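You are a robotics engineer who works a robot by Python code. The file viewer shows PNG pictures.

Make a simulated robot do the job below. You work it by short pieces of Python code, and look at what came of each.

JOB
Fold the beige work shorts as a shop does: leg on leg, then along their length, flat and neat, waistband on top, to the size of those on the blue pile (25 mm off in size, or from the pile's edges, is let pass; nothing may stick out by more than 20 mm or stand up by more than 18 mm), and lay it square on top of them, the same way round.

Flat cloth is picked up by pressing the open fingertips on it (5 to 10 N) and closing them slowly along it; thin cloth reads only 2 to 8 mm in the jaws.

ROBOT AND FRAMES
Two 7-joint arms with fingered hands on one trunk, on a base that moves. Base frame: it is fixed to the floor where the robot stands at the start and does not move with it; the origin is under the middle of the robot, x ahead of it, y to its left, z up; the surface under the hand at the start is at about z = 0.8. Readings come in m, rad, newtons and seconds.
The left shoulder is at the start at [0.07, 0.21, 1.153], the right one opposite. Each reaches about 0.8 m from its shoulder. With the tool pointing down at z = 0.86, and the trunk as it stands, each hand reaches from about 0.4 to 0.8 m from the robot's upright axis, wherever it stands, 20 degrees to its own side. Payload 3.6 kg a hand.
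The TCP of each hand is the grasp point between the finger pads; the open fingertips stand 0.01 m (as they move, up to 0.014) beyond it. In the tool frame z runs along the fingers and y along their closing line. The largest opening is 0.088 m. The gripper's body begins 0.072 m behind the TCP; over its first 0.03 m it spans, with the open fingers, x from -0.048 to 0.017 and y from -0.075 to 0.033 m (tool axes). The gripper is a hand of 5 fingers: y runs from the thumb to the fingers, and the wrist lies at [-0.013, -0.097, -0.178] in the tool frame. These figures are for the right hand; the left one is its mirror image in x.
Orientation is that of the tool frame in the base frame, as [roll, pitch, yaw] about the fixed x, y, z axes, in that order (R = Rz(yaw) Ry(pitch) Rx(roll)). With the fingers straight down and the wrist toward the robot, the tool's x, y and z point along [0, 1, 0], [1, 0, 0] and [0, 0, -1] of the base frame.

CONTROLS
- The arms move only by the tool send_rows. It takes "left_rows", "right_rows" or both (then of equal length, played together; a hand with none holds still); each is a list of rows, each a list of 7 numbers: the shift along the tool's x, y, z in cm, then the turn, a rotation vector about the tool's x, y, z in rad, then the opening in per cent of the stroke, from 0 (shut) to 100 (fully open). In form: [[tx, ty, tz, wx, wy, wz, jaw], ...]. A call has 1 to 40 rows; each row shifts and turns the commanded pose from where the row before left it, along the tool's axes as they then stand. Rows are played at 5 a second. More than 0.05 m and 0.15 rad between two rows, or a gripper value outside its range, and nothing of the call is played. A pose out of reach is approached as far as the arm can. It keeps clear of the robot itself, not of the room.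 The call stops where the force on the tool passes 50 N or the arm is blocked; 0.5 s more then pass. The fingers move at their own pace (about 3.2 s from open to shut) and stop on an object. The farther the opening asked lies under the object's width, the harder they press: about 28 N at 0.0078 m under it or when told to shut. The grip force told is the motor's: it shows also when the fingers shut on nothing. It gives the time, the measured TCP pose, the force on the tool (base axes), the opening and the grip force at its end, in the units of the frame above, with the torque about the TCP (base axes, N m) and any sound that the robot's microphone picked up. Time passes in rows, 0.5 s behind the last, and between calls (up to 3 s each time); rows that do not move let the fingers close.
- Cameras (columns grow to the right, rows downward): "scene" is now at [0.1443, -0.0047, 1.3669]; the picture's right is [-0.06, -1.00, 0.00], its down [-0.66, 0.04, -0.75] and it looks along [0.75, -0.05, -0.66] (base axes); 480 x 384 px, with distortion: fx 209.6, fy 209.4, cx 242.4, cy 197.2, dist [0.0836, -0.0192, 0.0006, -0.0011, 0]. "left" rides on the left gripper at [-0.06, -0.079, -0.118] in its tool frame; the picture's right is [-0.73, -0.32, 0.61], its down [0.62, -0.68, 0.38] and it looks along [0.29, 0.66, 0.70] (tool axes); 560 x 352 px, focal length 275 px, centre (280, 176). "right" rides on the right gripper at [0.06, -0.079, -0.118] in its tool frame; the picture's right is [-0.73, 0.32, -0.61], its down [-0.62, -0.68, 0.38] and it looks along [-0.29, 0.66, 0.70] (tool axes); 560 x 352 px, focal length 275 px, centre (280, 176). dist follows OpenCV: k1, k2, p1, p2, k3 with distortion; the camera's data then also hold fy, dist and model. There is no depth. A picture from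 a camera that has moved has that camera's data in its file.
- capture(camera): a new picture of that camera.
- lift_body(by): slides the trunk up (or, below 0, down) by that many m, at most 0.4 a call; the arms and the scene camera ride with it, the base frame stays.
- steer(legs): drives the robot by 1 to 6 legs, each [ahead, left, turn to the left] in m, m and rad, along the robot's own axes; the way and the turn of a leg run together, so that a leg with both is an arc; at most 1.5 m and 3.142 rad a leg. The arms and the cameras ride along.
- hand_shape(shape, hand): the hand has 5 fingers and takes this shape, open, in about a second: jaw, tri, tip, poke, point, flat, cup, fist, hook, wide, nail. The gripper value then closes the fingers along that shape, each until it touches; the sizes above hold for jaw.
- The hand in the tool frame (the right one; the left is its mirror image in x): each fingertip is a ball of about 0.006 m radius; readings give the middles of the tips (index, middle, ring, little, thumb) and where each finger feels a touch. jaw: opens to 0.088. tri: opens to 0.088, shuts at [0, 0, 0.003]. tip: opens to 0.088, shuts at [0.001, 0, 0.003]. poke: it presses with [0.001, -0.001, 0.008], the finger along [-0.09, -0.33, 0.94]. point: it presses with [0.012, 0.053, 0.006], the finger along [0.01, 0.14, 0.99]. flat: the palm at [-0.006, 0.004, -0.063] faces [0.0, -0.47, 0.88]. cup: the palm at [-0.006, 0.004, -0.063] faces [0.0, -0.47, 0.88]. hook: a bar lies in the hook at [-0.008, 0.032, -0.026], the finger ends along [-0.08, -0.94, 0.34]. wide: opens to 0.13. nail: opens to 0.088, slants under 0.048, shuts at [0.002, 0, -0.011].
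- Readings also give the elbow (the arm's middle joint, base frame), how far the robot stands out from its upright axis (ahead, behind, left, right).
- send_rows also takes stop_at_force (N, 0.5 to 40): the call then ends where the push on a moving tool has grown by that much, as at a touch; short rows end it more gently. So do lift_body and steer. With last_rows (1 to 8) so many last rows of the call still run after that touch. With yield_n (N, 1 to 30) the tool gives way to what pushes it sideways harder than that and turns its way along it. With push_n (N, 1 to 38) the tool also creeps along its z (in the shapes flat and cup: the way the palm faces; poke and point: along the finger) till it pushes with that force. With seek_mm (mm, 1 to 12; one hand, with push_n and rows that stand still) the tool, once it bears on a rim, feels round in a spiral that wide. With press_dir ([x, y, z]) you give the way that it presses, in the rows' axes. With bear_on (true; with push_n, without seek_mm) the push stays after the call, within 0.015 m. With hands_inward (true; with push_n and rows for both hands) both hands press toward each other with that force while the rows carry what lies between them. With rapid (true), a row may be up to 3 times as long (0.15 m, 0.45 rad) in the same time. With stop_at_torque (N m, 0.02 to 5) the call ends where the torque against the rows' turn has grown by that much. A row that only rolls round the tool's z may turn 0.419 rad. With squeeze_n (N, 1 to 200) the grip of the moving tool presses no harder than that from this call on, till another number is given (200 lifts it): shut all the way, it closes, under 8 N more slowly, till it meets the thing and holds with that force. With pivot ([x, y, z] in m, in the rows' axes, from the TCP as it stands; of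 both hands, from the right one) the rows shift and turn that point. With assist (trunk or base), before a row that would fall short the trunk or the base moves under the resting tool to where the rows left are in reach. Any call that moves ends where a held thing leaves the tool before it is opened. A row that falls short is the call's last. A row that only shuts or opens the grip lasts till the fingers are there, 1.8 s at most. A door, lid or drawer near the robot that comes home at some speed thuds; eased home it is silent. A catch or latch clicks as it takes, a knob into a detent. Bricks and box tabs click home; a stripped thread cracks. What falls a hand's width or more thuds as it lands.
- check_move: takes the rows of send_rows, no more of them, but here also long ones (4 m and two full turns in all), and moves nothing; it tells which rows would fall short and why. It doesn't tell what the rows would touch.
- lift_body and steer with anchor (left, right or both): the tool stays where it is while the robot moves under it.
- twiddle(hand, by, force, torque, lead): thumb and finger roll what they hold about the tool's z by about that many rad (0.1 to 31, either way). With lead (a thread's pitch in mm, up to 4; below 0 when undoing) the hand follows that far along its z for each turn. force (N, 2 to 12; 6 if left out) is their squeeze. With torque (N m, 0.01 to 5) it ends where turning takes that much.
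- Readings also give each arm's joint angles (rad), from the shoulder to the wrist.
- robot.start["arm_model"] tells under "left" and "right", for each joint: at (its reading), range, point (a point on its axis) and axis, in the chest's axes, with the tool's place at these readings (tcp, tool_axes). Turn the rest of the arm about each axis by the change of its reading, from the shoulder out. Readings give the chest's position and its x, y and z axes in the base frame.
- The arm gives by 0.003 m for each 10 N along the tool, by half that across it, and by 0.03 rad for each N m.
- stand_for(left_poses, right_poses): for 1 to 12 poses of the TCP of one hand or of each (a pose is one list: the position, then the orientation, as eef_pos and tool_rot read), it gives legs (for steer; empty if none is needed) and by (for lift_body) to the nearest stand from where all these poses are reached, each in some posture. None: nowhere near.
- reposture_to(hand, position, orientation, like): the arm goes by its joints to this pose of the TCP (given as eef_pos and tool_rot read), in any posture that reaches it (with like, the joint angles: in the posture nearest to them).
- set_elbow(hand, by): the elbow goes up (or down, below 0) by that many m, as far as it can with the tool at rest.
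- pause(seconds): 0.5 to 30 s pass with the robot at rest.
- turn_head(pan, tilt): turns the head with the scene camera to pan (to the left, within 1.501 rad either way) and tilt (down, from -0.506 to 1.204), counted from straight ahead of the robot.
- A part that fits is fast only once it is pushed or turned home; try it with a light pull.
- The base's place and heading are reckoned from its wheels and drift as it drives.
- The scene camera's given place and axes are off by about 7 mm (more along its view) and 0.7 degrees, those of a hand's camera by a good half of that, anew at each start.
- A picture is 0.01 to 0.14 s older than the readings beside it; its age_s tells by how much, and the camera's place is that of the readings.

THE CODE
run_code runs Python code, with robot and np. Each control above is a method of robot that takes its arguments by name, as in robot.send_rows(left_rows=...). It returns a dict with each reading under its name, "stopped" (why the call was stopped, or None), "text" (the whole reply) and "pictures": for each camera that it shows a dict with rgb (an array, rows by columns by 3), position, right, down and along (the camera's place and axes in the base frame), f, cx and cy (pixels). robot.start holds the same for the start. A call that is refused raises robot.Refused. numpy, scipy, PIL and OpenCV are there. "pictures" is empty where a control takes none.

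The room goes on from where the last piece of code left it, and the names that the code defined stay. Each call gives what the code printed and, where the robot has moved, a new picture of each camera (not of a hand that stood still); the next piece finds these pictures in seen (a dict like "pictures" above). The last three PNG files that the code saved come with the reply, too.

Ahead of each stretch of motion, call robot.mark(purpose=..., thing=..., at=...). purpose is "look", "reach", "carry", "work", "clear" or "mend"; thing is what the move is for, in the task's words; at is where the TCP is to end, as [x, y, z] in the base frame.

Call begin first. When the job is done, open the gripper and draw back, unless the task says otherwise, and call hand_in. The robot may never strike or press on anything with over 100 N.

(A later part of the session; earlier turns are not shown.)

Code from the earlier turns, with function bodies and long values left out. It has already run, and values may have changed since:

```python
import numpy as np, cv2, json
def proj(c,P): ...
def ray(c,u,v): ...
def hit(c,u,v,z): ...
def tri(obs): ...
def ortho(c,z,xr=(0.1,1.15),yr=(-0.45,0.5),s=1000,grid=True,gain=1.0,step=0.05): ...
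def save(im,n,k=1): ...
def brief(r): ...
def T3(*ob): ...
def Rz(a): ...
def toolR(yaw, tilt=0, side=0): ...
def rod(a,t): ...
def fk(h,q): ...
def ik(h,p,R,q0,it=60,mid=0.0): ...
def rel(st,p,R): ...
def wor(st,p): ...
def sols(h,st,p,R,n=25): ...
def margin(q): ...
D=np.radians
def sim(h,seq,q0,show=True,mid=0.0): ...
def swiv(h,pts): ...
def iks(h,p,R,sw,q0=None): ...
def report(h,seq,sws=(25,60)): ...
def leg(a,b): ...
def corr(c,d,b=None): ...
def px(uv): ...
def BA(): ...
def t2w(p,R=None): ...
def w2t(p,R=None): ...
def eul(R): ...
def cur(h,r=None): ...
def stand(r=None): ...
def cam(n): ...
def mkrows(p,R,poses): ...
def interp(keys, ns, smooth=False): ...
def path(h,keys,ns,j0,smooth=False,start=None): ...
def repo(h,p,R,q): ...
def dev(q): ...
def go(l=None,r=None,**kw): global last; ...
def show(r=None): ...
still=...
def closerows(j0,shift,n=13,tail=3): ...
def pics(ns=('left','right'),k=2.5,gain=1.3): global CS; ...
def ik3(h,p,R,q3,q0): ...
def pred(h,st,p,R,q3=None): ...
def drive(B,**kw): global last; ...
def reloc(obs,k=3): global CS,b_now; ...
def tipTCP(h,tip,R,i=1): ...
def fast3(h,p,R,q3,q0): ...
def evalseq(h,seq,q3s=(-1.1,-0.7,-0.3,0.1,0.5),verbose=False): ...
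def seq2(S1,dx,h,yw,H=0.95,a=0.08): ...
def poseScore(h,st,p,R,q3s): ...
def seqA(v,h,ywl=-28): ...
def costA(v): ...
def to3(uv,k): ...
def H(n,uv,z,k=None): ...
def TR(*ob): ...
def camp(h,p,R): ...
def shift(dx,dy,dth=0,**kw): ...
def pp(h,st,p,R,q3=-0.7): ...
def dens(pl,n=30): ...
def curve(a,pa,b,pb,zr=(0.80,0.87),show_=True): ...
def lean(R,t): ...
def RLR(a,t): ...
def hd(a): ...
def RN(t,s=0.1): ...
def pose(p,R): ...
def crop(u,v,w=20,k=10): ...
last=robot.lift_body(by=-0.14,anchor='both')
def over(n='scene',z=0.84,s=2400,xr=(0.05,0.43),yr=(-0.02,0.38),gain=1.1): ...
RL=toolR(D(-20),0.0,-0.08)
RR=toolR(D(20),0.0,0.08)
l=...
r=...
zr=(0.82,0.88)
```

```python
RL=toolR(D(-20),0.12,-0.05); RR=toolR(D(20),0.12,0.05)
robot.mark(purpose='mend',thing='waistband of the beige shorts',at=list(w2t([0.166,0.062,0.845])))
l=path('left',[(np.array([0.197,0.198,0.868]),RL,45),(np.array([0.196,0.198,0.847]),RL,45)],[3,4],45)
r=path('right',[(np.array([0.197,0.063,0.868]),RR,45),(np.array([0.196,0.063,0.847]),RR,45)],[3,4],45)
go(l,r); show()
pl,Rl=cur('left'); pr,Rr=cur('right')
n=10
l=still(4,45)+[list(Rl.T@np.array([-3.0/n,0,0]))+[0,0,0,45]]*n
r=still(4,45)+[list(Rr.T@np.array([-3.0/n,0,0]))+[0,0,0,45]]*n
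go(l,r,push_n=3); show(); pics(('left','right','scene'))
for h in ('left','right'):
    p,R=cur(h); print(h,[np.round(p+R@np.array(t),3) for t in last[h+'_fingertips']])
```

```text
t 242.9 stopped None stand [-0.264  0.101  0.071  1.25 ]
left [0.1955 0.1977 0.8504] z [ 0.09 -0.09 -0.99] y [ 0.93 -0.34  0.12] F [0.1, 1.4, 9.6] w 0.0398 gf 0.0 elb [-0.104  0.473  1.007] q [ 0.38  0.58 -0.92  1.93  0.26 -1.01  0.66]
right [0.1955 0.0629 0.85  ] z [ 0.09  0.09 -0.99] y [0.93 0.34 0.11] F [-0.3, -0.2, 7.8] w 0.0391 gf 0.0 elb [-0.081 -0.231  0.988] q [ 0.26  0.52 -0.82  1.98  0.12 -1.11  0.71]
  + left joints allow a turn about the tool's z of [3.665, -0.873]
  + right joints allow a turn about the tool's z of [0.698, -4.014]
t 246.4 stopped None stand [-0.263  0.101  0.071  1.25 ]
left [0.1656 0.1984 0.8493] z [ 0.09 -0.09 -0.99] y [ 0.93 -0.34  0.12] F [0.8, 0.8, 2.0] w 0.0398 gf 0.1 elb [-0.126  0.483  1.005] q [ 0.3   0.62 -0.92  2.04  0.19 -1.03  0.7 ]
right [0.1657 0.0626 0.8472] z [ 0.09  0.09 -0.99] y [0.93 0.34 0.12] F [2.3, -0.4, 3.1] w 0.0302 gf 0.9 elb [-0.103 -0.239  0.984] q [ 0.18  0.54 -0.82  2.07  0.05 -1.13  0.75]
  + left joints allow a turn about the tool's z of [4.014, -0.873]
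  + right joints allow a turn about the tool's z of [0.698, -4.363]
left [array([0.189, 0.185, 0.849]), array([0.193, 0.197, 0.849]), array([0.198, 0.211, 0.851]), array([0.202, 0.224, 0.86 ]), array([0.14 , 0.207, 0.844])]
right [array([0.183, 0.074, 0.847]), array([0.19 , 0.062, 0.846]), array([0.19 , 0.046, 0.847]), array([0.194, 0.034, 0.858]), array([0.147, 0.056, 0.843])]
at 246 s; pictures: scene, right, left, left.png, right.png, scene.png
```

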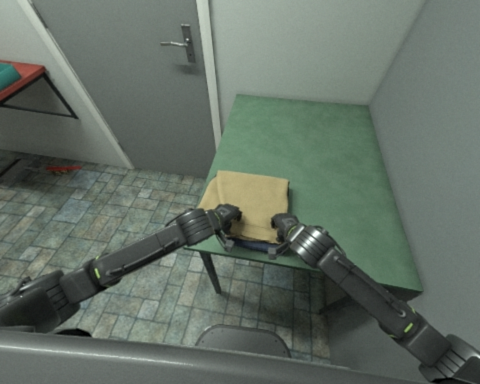

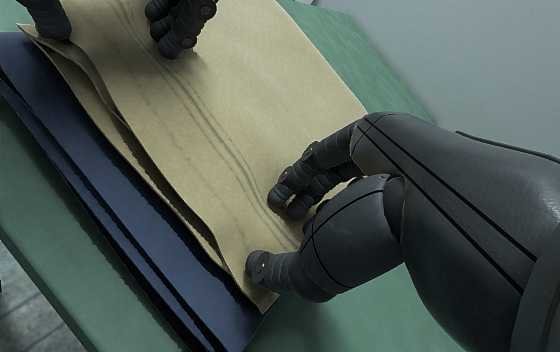

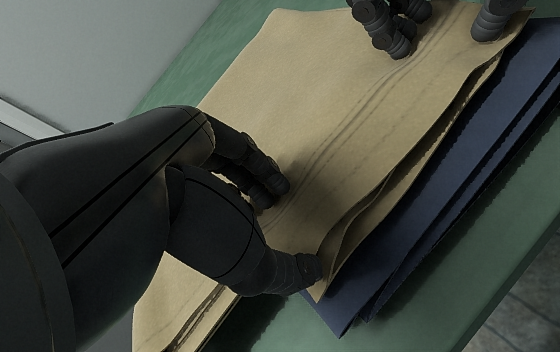

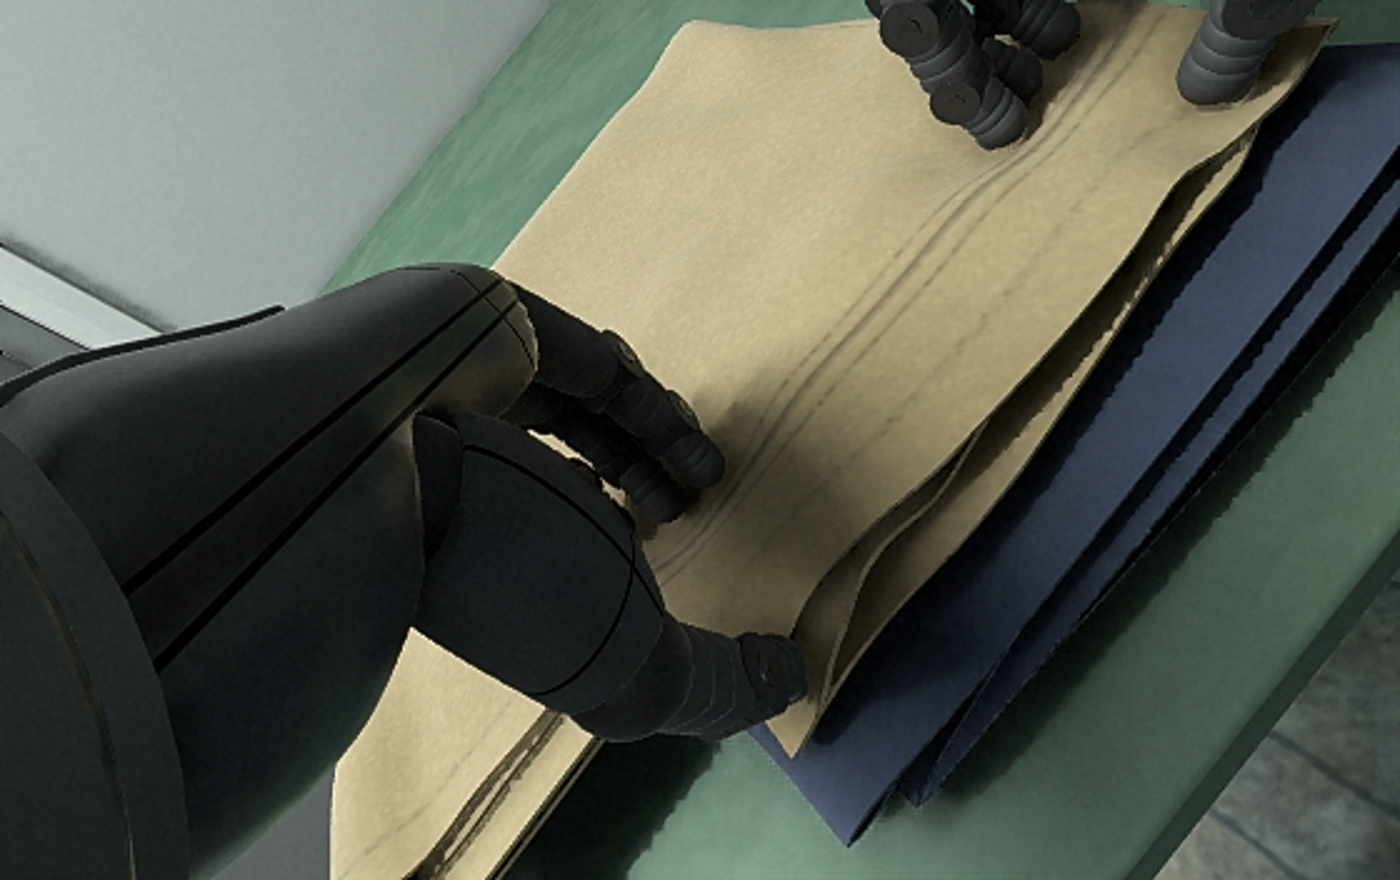

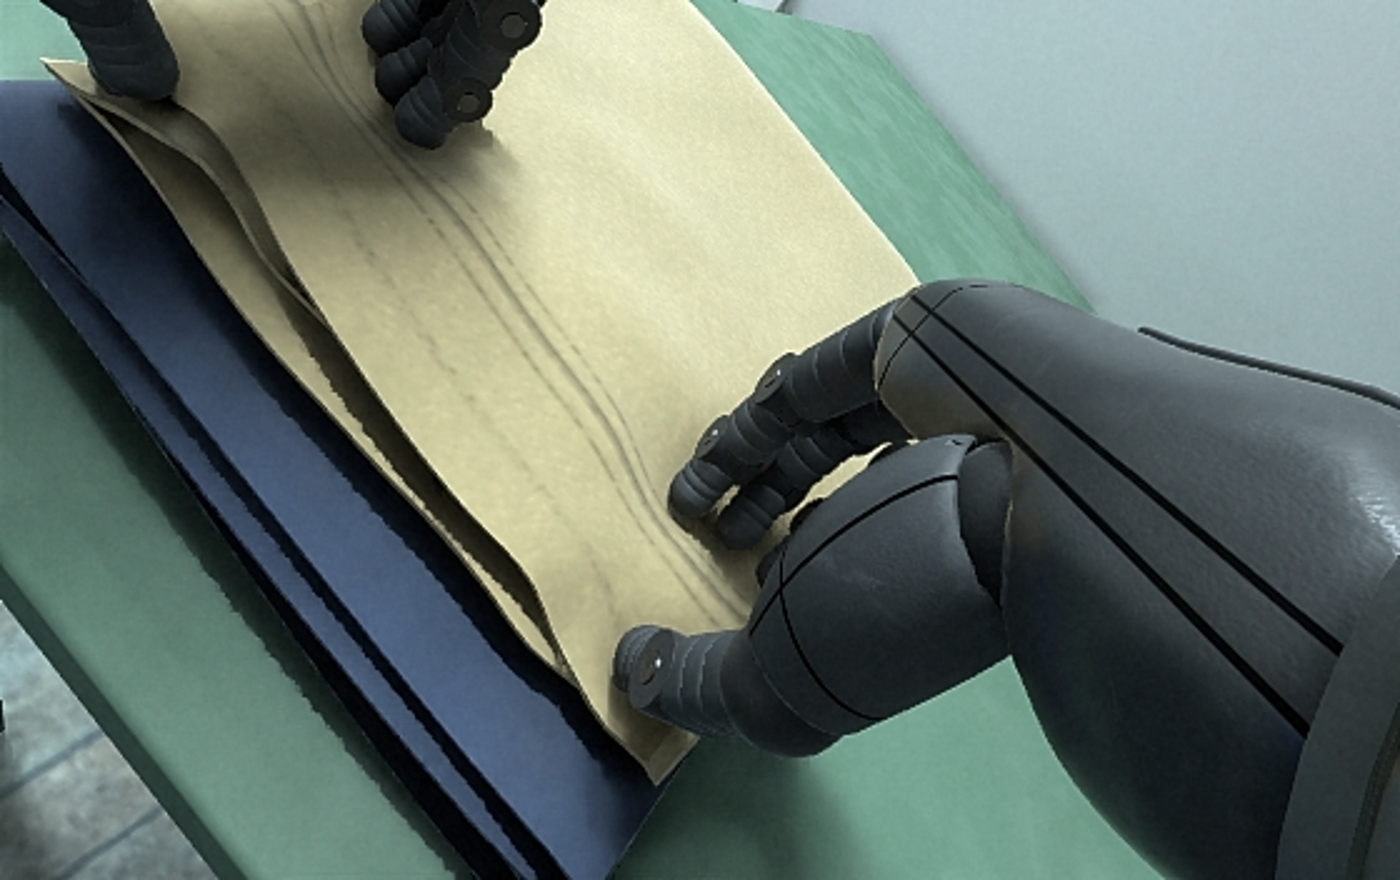

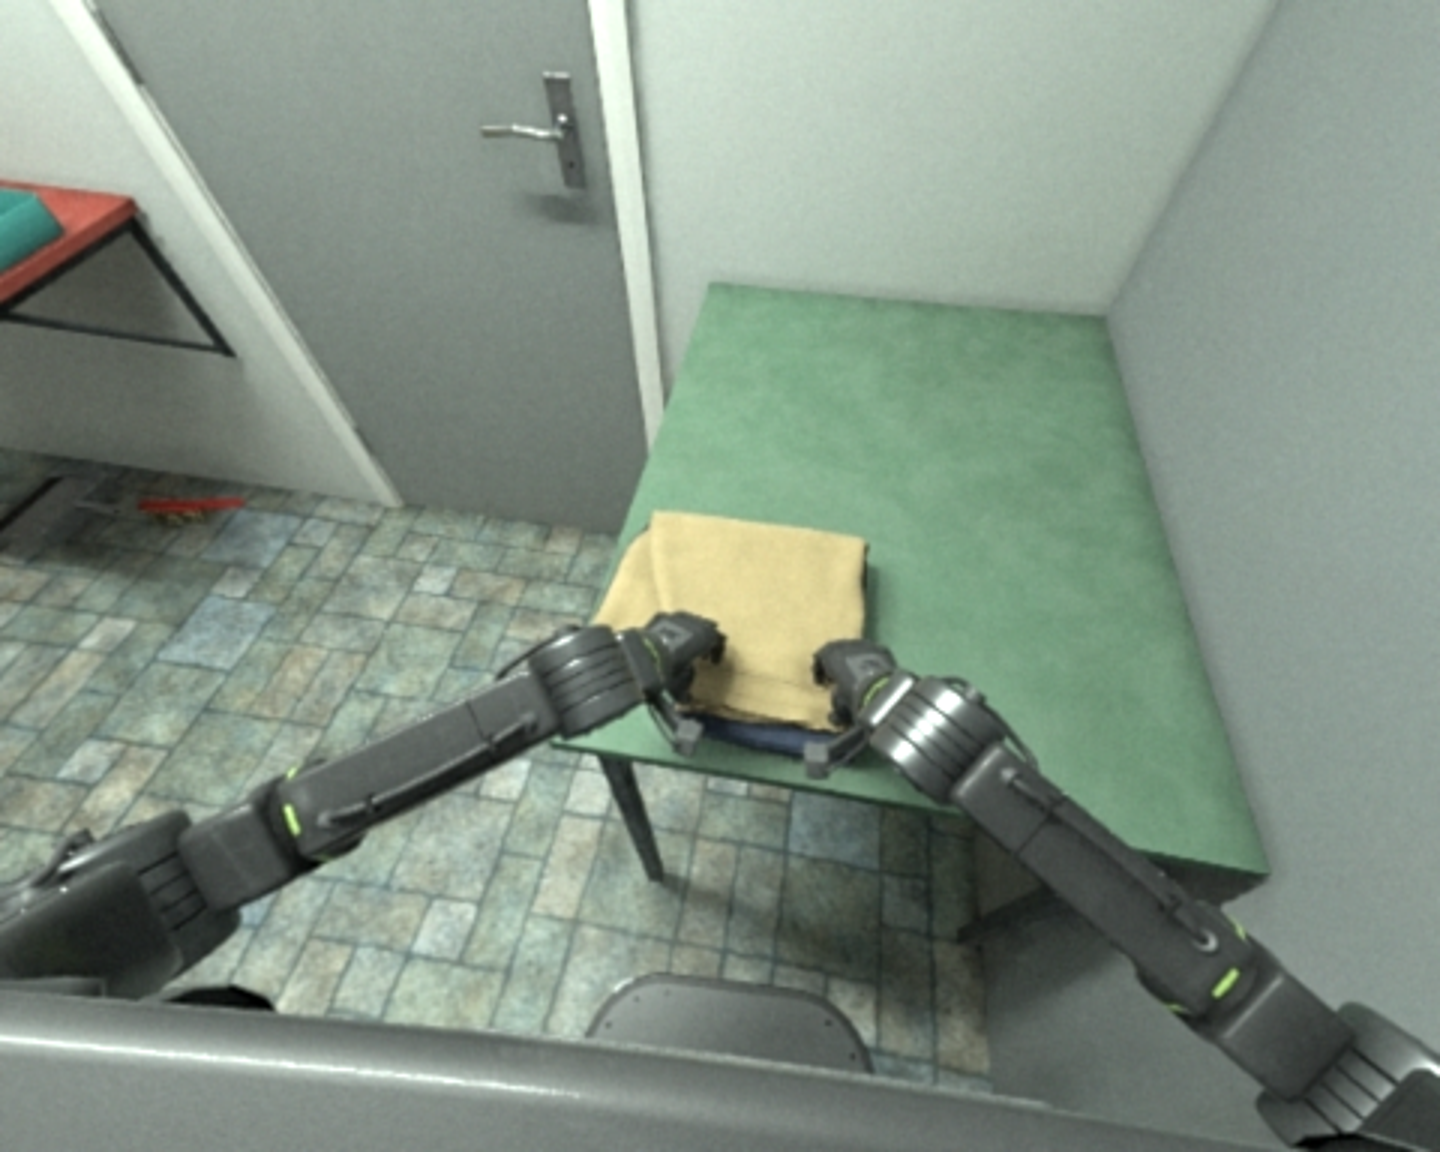

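```python
RL=toolR(D(-14),0.0,-0.1); RR=toolR(D(14),0.0,0.1)
robot.mark(purpose='mend',thing='waistband of the beige shorts',at=list(w2t([0.122,0.06,0.845])))
l=path('left',[(np.array([0.156,0.197,0.856]),toolR(D(-17),0.06,-0.08),47),(np.array([0.141,0.195,0.851]),RL,47)],[2,3],45)
r=path('right',[(np.array([0.156,0.063,0.855]),toolR(D(17),0.06,0.08),47),(np.array([0.141,0.064,0.851]),RR,47)],[2,3],45)
print(robot.check_move(left_rows=l,right_rows=r)['text'][:60])
go(l,r); show()
pl,Rl=cur('left'); pr,Rr=cur('right')
n=8
l=still(5,47)+[list(Rl.T@np.array([-1.8/n,0,0]))+[0,0,0,47]]*n
r=still(5,47)+[list(Rr.T@np.array([-1.8/n,0,0]))+[0,0,0,47]]*n
go(l,r,push_n=9); show(); pics(('left','right','scene'))
for h in ('left','right'):
    p,R=cur(h); print(h,[np.round(p+R@np.array(t),3) for t in last[h+'_fingertips']])
```

```text
every row is in reach
left fingertips at the last pose, as n
t 248.1 stopped None stand [-0.263  0.101  0.071  1.25 ]
left [0.1411 0.195  0.8509] z [-0.02 -0.1  -1.  ] y [ 0.97 -0.24  0.01] F [1.3, 0.3, 1.3] w 0.0416 gf 0.1 elb [-0.13   0.476  0.999] q [ 0.28  0.6  -0.9   2.09  0.23 -1.2   0.78]
right [0.1409 0.0642 0.8503] z [-0.02  0.09 -1.  ] y [0.97 0.24 0.  ] F [-0.4, -0.4, 0.3] w 0.0418 gf 0.0 elb [-0.11  -0.227  0.977] q [ 0.15  0.5  -0.8   2.12  0.07 -1.3   0.81]
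  + left joints allow a turn about the tool's z of [4.014, -0.175]
  + right joints allow a turn about the tool's z of [0.175, -4.189]
t 251.4 stopped None stand [-0.263  0.101  0.071  1.25 ]
left [0.125  0.194  0.8474] z [-0.01 -0.1  -0.99] y [ 0.97 -0.24  0.02] F [4.4, 0.6, 8.2] w 0.0409 gf 0.0 elb [-0.144  0.479  0.997] q [ 0.23  0.61 -0.9   2.13  0.18 -1.19  0.8 ]
right [0.1253 0.0643 0.847 ] z [-0.01  0.09 -1.  ] y [0.97 0.24 0.01] F [4.5, 0.0, 5.8] w 0.0412 gf 0.0 elb [-0.123 -0.23   0.975] q [ 0.1   0.51 -0.82  2.16  0.02 -1.3   0.83]
  + left joints allow a turn about the tool's z of [4.189, -0.524]
  + right joints allow a turn about the tool's z of [0.175, -4.363]
left [array([0.15 , 0.182, 0.845]), array([0.154, 0.196, 0.843]), array([0.157, 0.21 , 0.846]), array([0.162, 0.223, 0.854]), array([0.098, 0.2  , 0.844])]
right [array([0.15 , 0.076, 0.844]), array([0.155, 0.062, 0.843]), array([0.157, 0.049, 0.845]), array([0.162, 0.035, 0.854]), array([0.099, 0.058, 0.844])]
at 252 s; pictures: scene, right, left, left.png, right.png, scene.png
```

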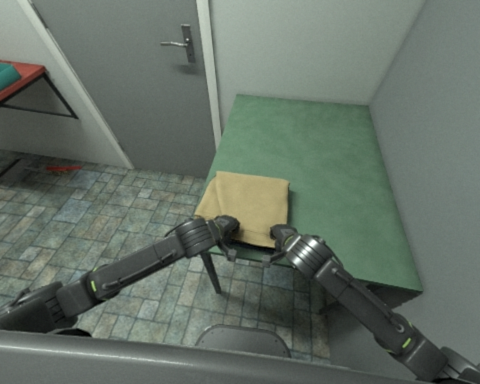

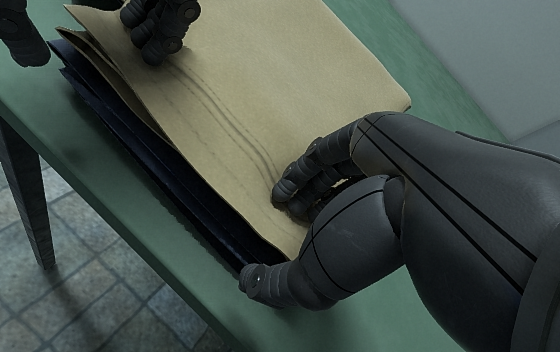

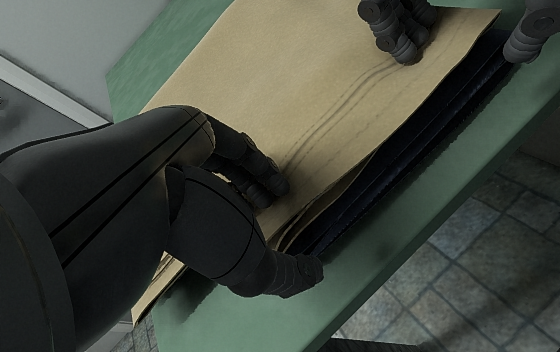

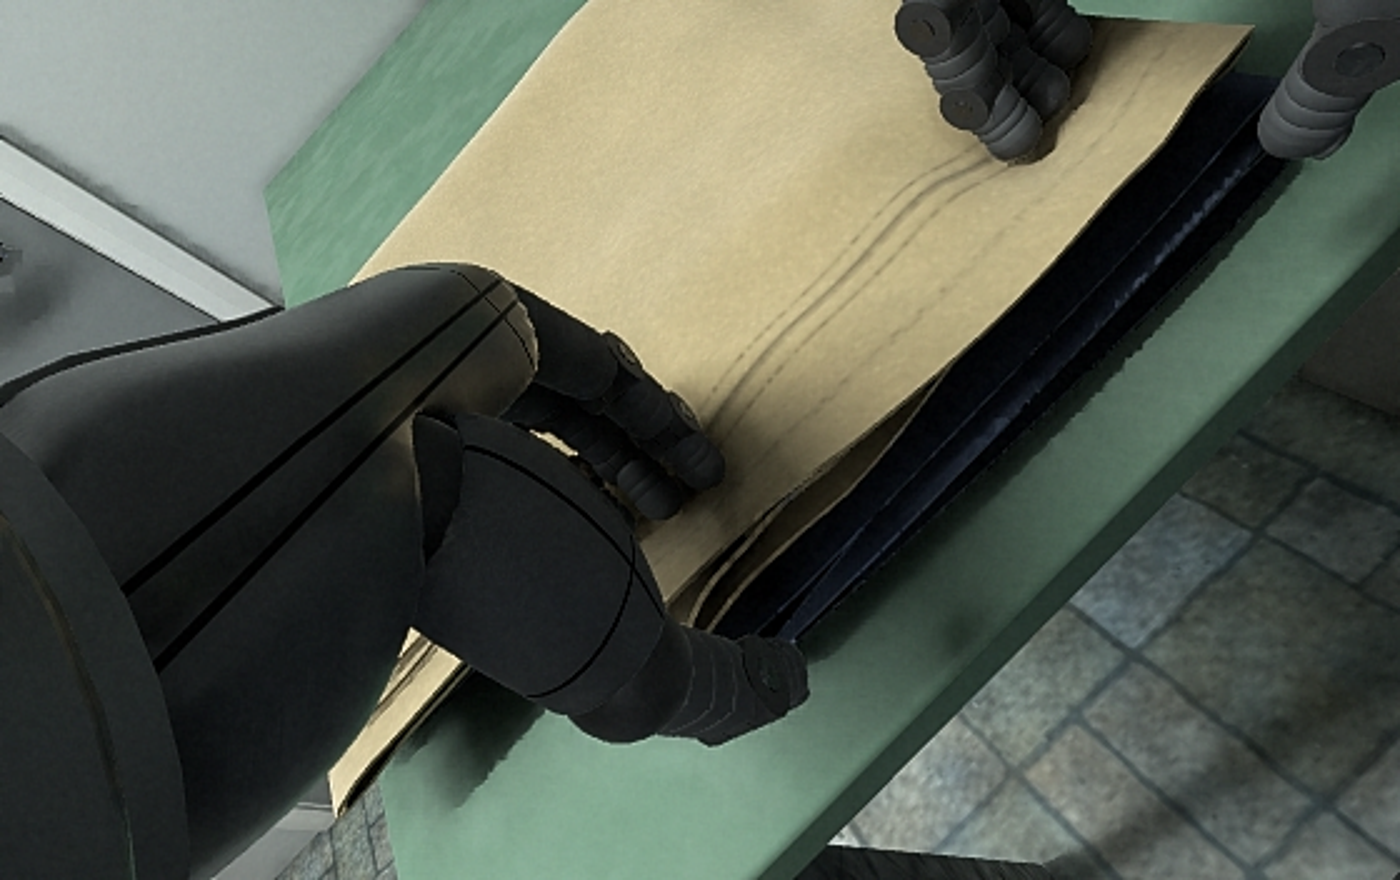

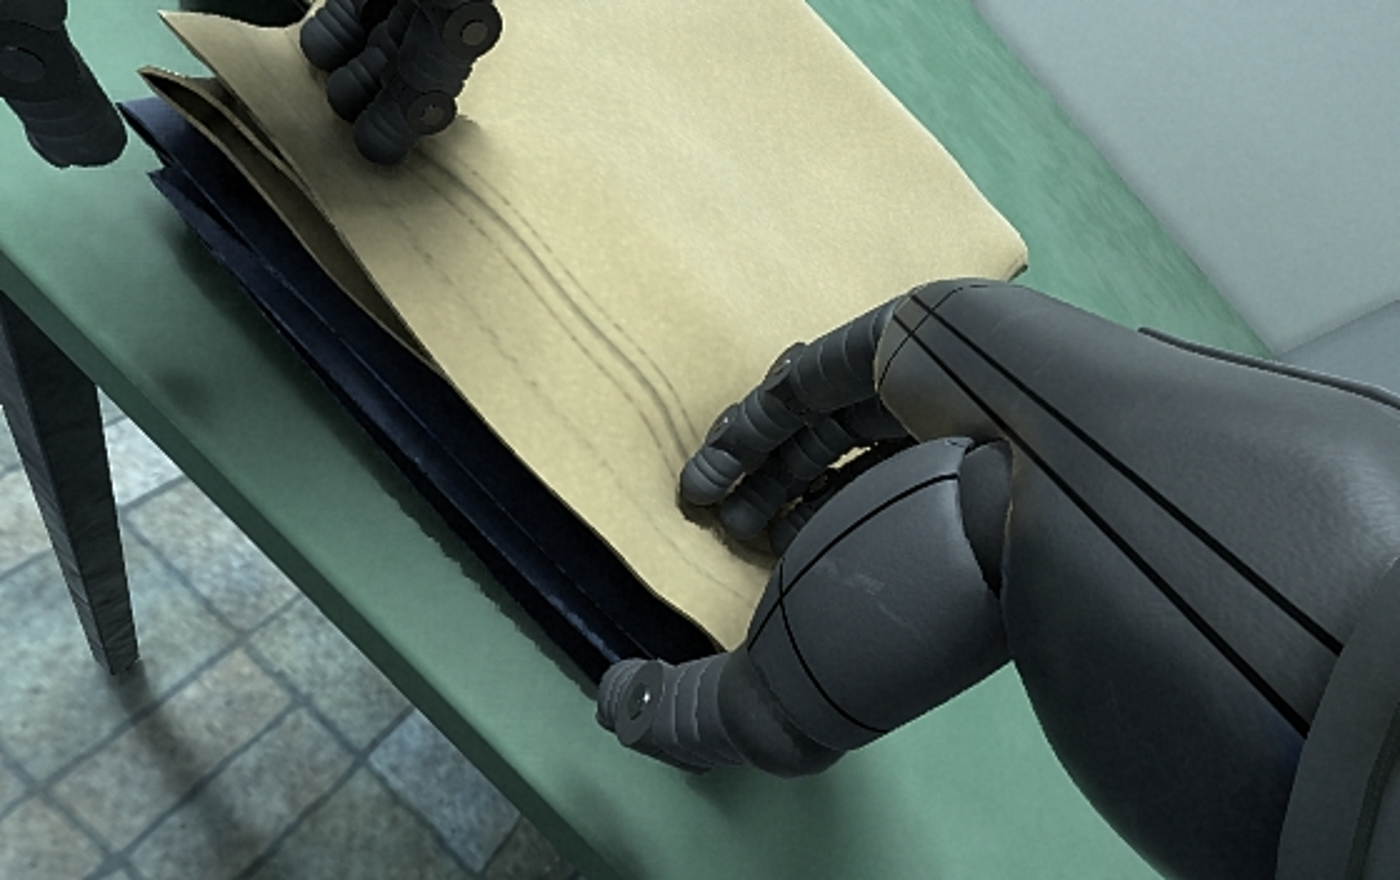

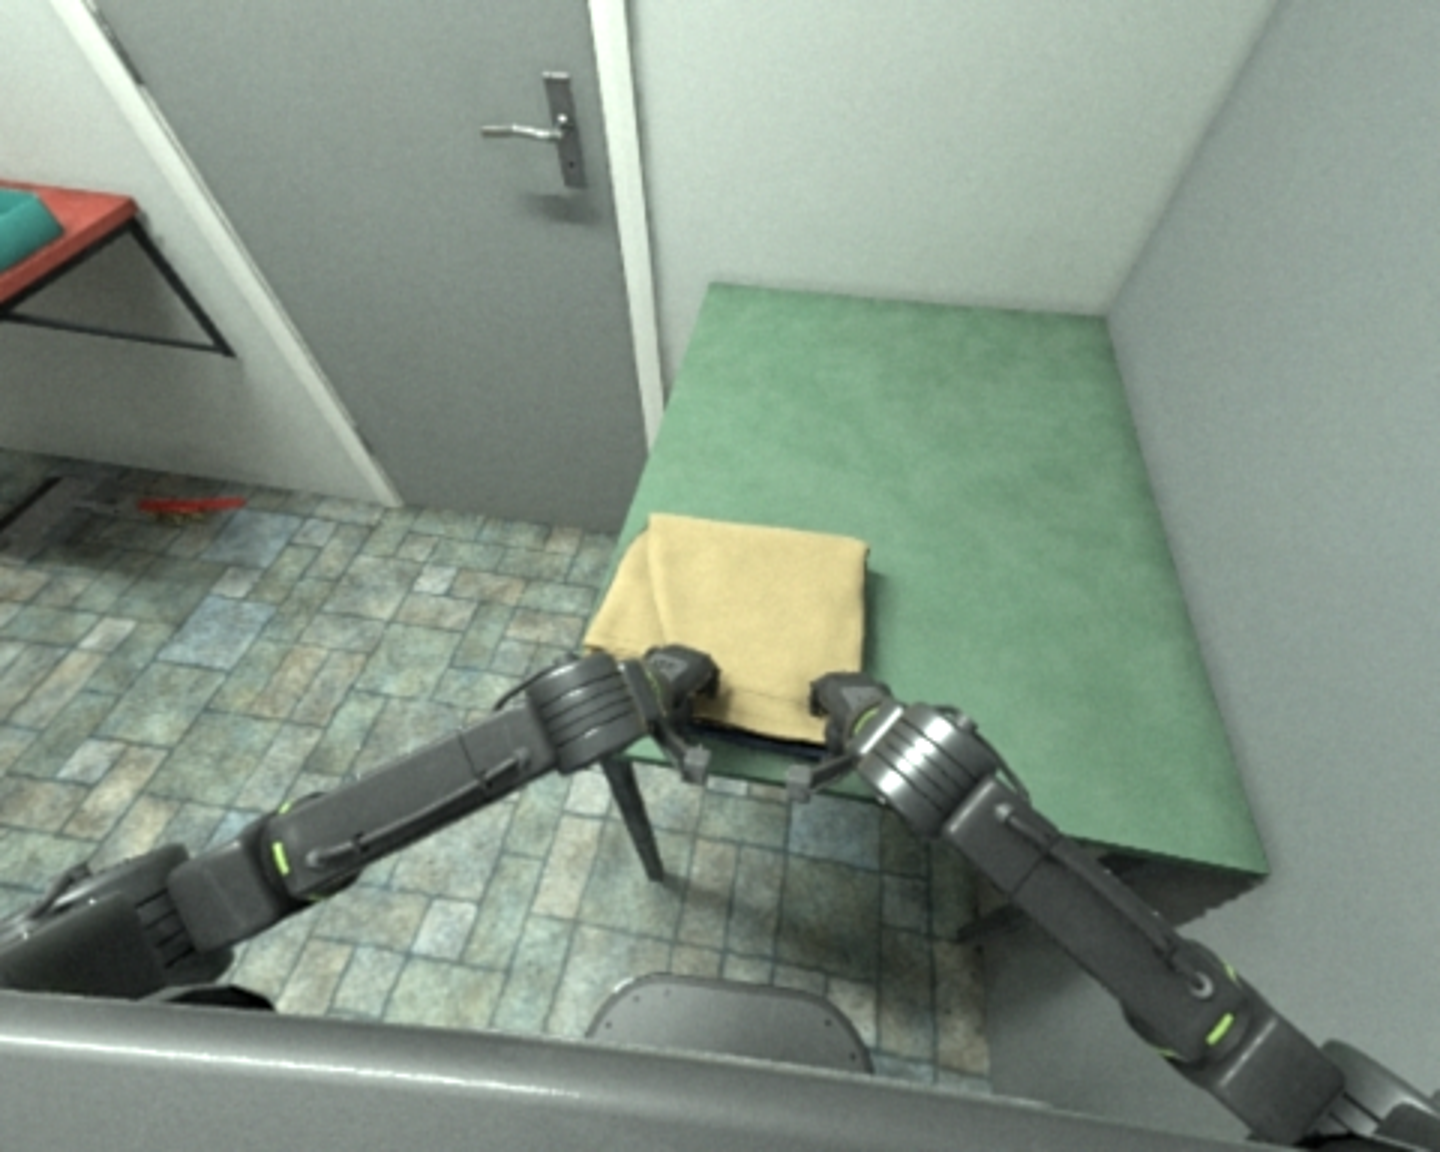

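```python
zr=(0.82,0.88)
print('edge1');curve('right',[(162,15),(230,95),(300,180),(345,245),(440,370),(550,495),(650,590),(720,650)],'left',[(660,600),(740,535),(830,460),(935,378),(1040,280),(1150,160),(1195,100),(1252,28)],zr)
for uv in [(140,70),(162,15)]: print(uv,[np.round(H('right',uv,z),3) for z in (0.835,0.845,0.855)])
print('crease corner',[np.round(H('left',(1252,28),z),3) for z in (0.835,0.845,0.855)])
print('pile corner',np.round(H('right',(120,103),0.826),3),np.round(H('left',(1280,78),0.827),3))
print('hem',[np.round(H('left',(335,815),z),3) for z in (0.82,0.83)],[np.round(H('left',(465,672),z),3) for z in (0.82,0.83)])
print('nose R',TR(('right',(1026,250)),('scene',(868,545))))
save(over(z=0.845),'o_scene.png')
```

```text
edge1
    (162, 15) [0.107 0.197 0.87 ] d 0 amb [0.863 0.877]
    (230, 95) [0.114 0.189 0.86 ] d 0 amb [0.85  0.868]
    (300, 180) [0.12  0.177 0.849] d 0 amb [0.837 0.859]
    (345, 245) [0.114 0.159 0.853] d 0 amb [0.843 0.86 ]
    (440, 370) [0.116 0.131 0.844] d 1 amb [0.83 0.86]
    (550, 495) [0.118 0.097 0.839] d 0 amb [0.82 0.88]
    (650, 590) [0.112 0.069 0.851] d 0 amb [0.82  0.867]
    (720, 650) [0.114 0.05  0.85 ] d 0 amb [0.824 0.859]
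(140, 70) [array([0.12 , 0.222, 0.835]), array([0.113, 0.212, 0.845]), array([0.107, 0.202, 0.855])]
(162, 15) [array([0.134, 0.235, 0.835]), array([0.126, 0.225, 0.845]), array([0.119, 0.214, 0.855])]
crease corner [array([0.126, 0.027, 0.835]), array([0.119, 0.038, 0.845]), array([0.112, 0.049, 0.855])]
pile corner [0.116 0.223 0.826] [0.117 0.032 0.827]
hem [array([0.182, 0.346, 0.82 ]), array([0.172, 0.334, 0.83 ])] [array([0.184, 0.284, 0.82 ]), array([0.174, 0.276, 0.83 ])]
nose R (array([0.3587, 0.0361, 0.8687]), [array([1.5, 1.9]), array([-0.7, -0.2])])
at 252 s; pictures: o_scene.png
```

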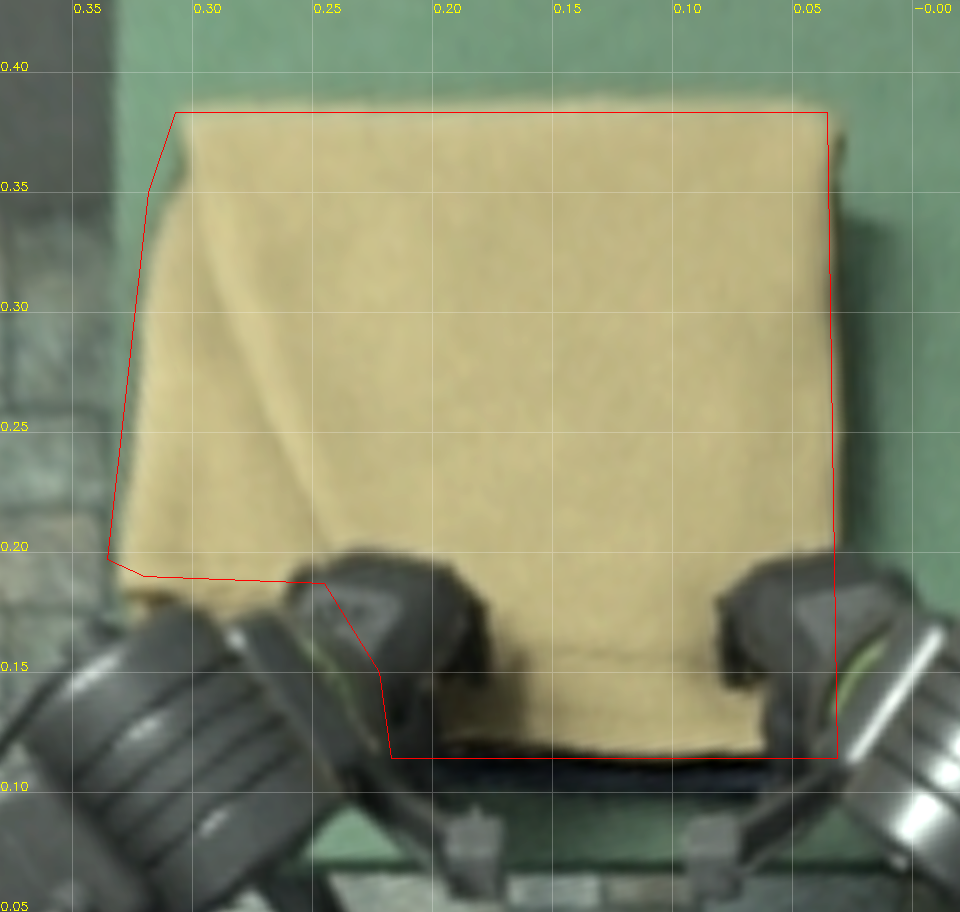

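```python
robot.mark(purpose='clear',thing='waistband of the beige shorts',at=list(w2t([0.135,0.06,0.895])))
RL=toolR(D(-20),0.1,-0.08); RR=toolR(D(20),0.1,0.08)
l=path('left',[(np.array([0.127,0.195,0.862]),toolR(D(-15),0.03,-0.1),47),(np.array([0.135,0.205,0.897]),RL,47)],[2,4],47)
r=path('right',[(np.array([0.127,0.064,0.862]),toolR(D(15),0.03,0.1),47),(np.array([0.135,0.055,0.897]),RR,47)],[2,4],47)
print(robot.check_move(left_rows=l,right_rows=r)['text'][:60])
go(l,r); show(); pics(('left','right','scene'))
```

```text
every row is in reach
left fingertips at the last pose, as n
t 253.6 stopped None stand [-0.263  0.101  0.071  1.25 ]
left [0.1337 0.2056 0.8932] z [ 0.05 -0.11 -0.99] y [ 0.94 -0.33  0.08] F [-0.2, 0.7, 0.3] w 0.0416 gf 0.0 elb [-0.135  0.501  1.016] q [ 0.28  0.7  -0.86  2.24  0.29 -1.18  0.72]
right [0.1329 0.0555 0.8934] z [ 0.06  0.11 -0.99] y [0.94 0.33 0.09] F [-0.2, -0.9, -1.4] w 0.041 gf 0.0 elb [-0.111 -0.252  0.989] q [ 0.14  0.59 -0.78  2.28  0.11 -1.3   0.75]
  + left joints allow a turn about the tool's z of [4.189, -0.175]
  + right joints allow a turn about the tool's z of [0.175, -4.712]
at 254 s; pictures: scene, right, left, left.png, right.png, scene.png
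```

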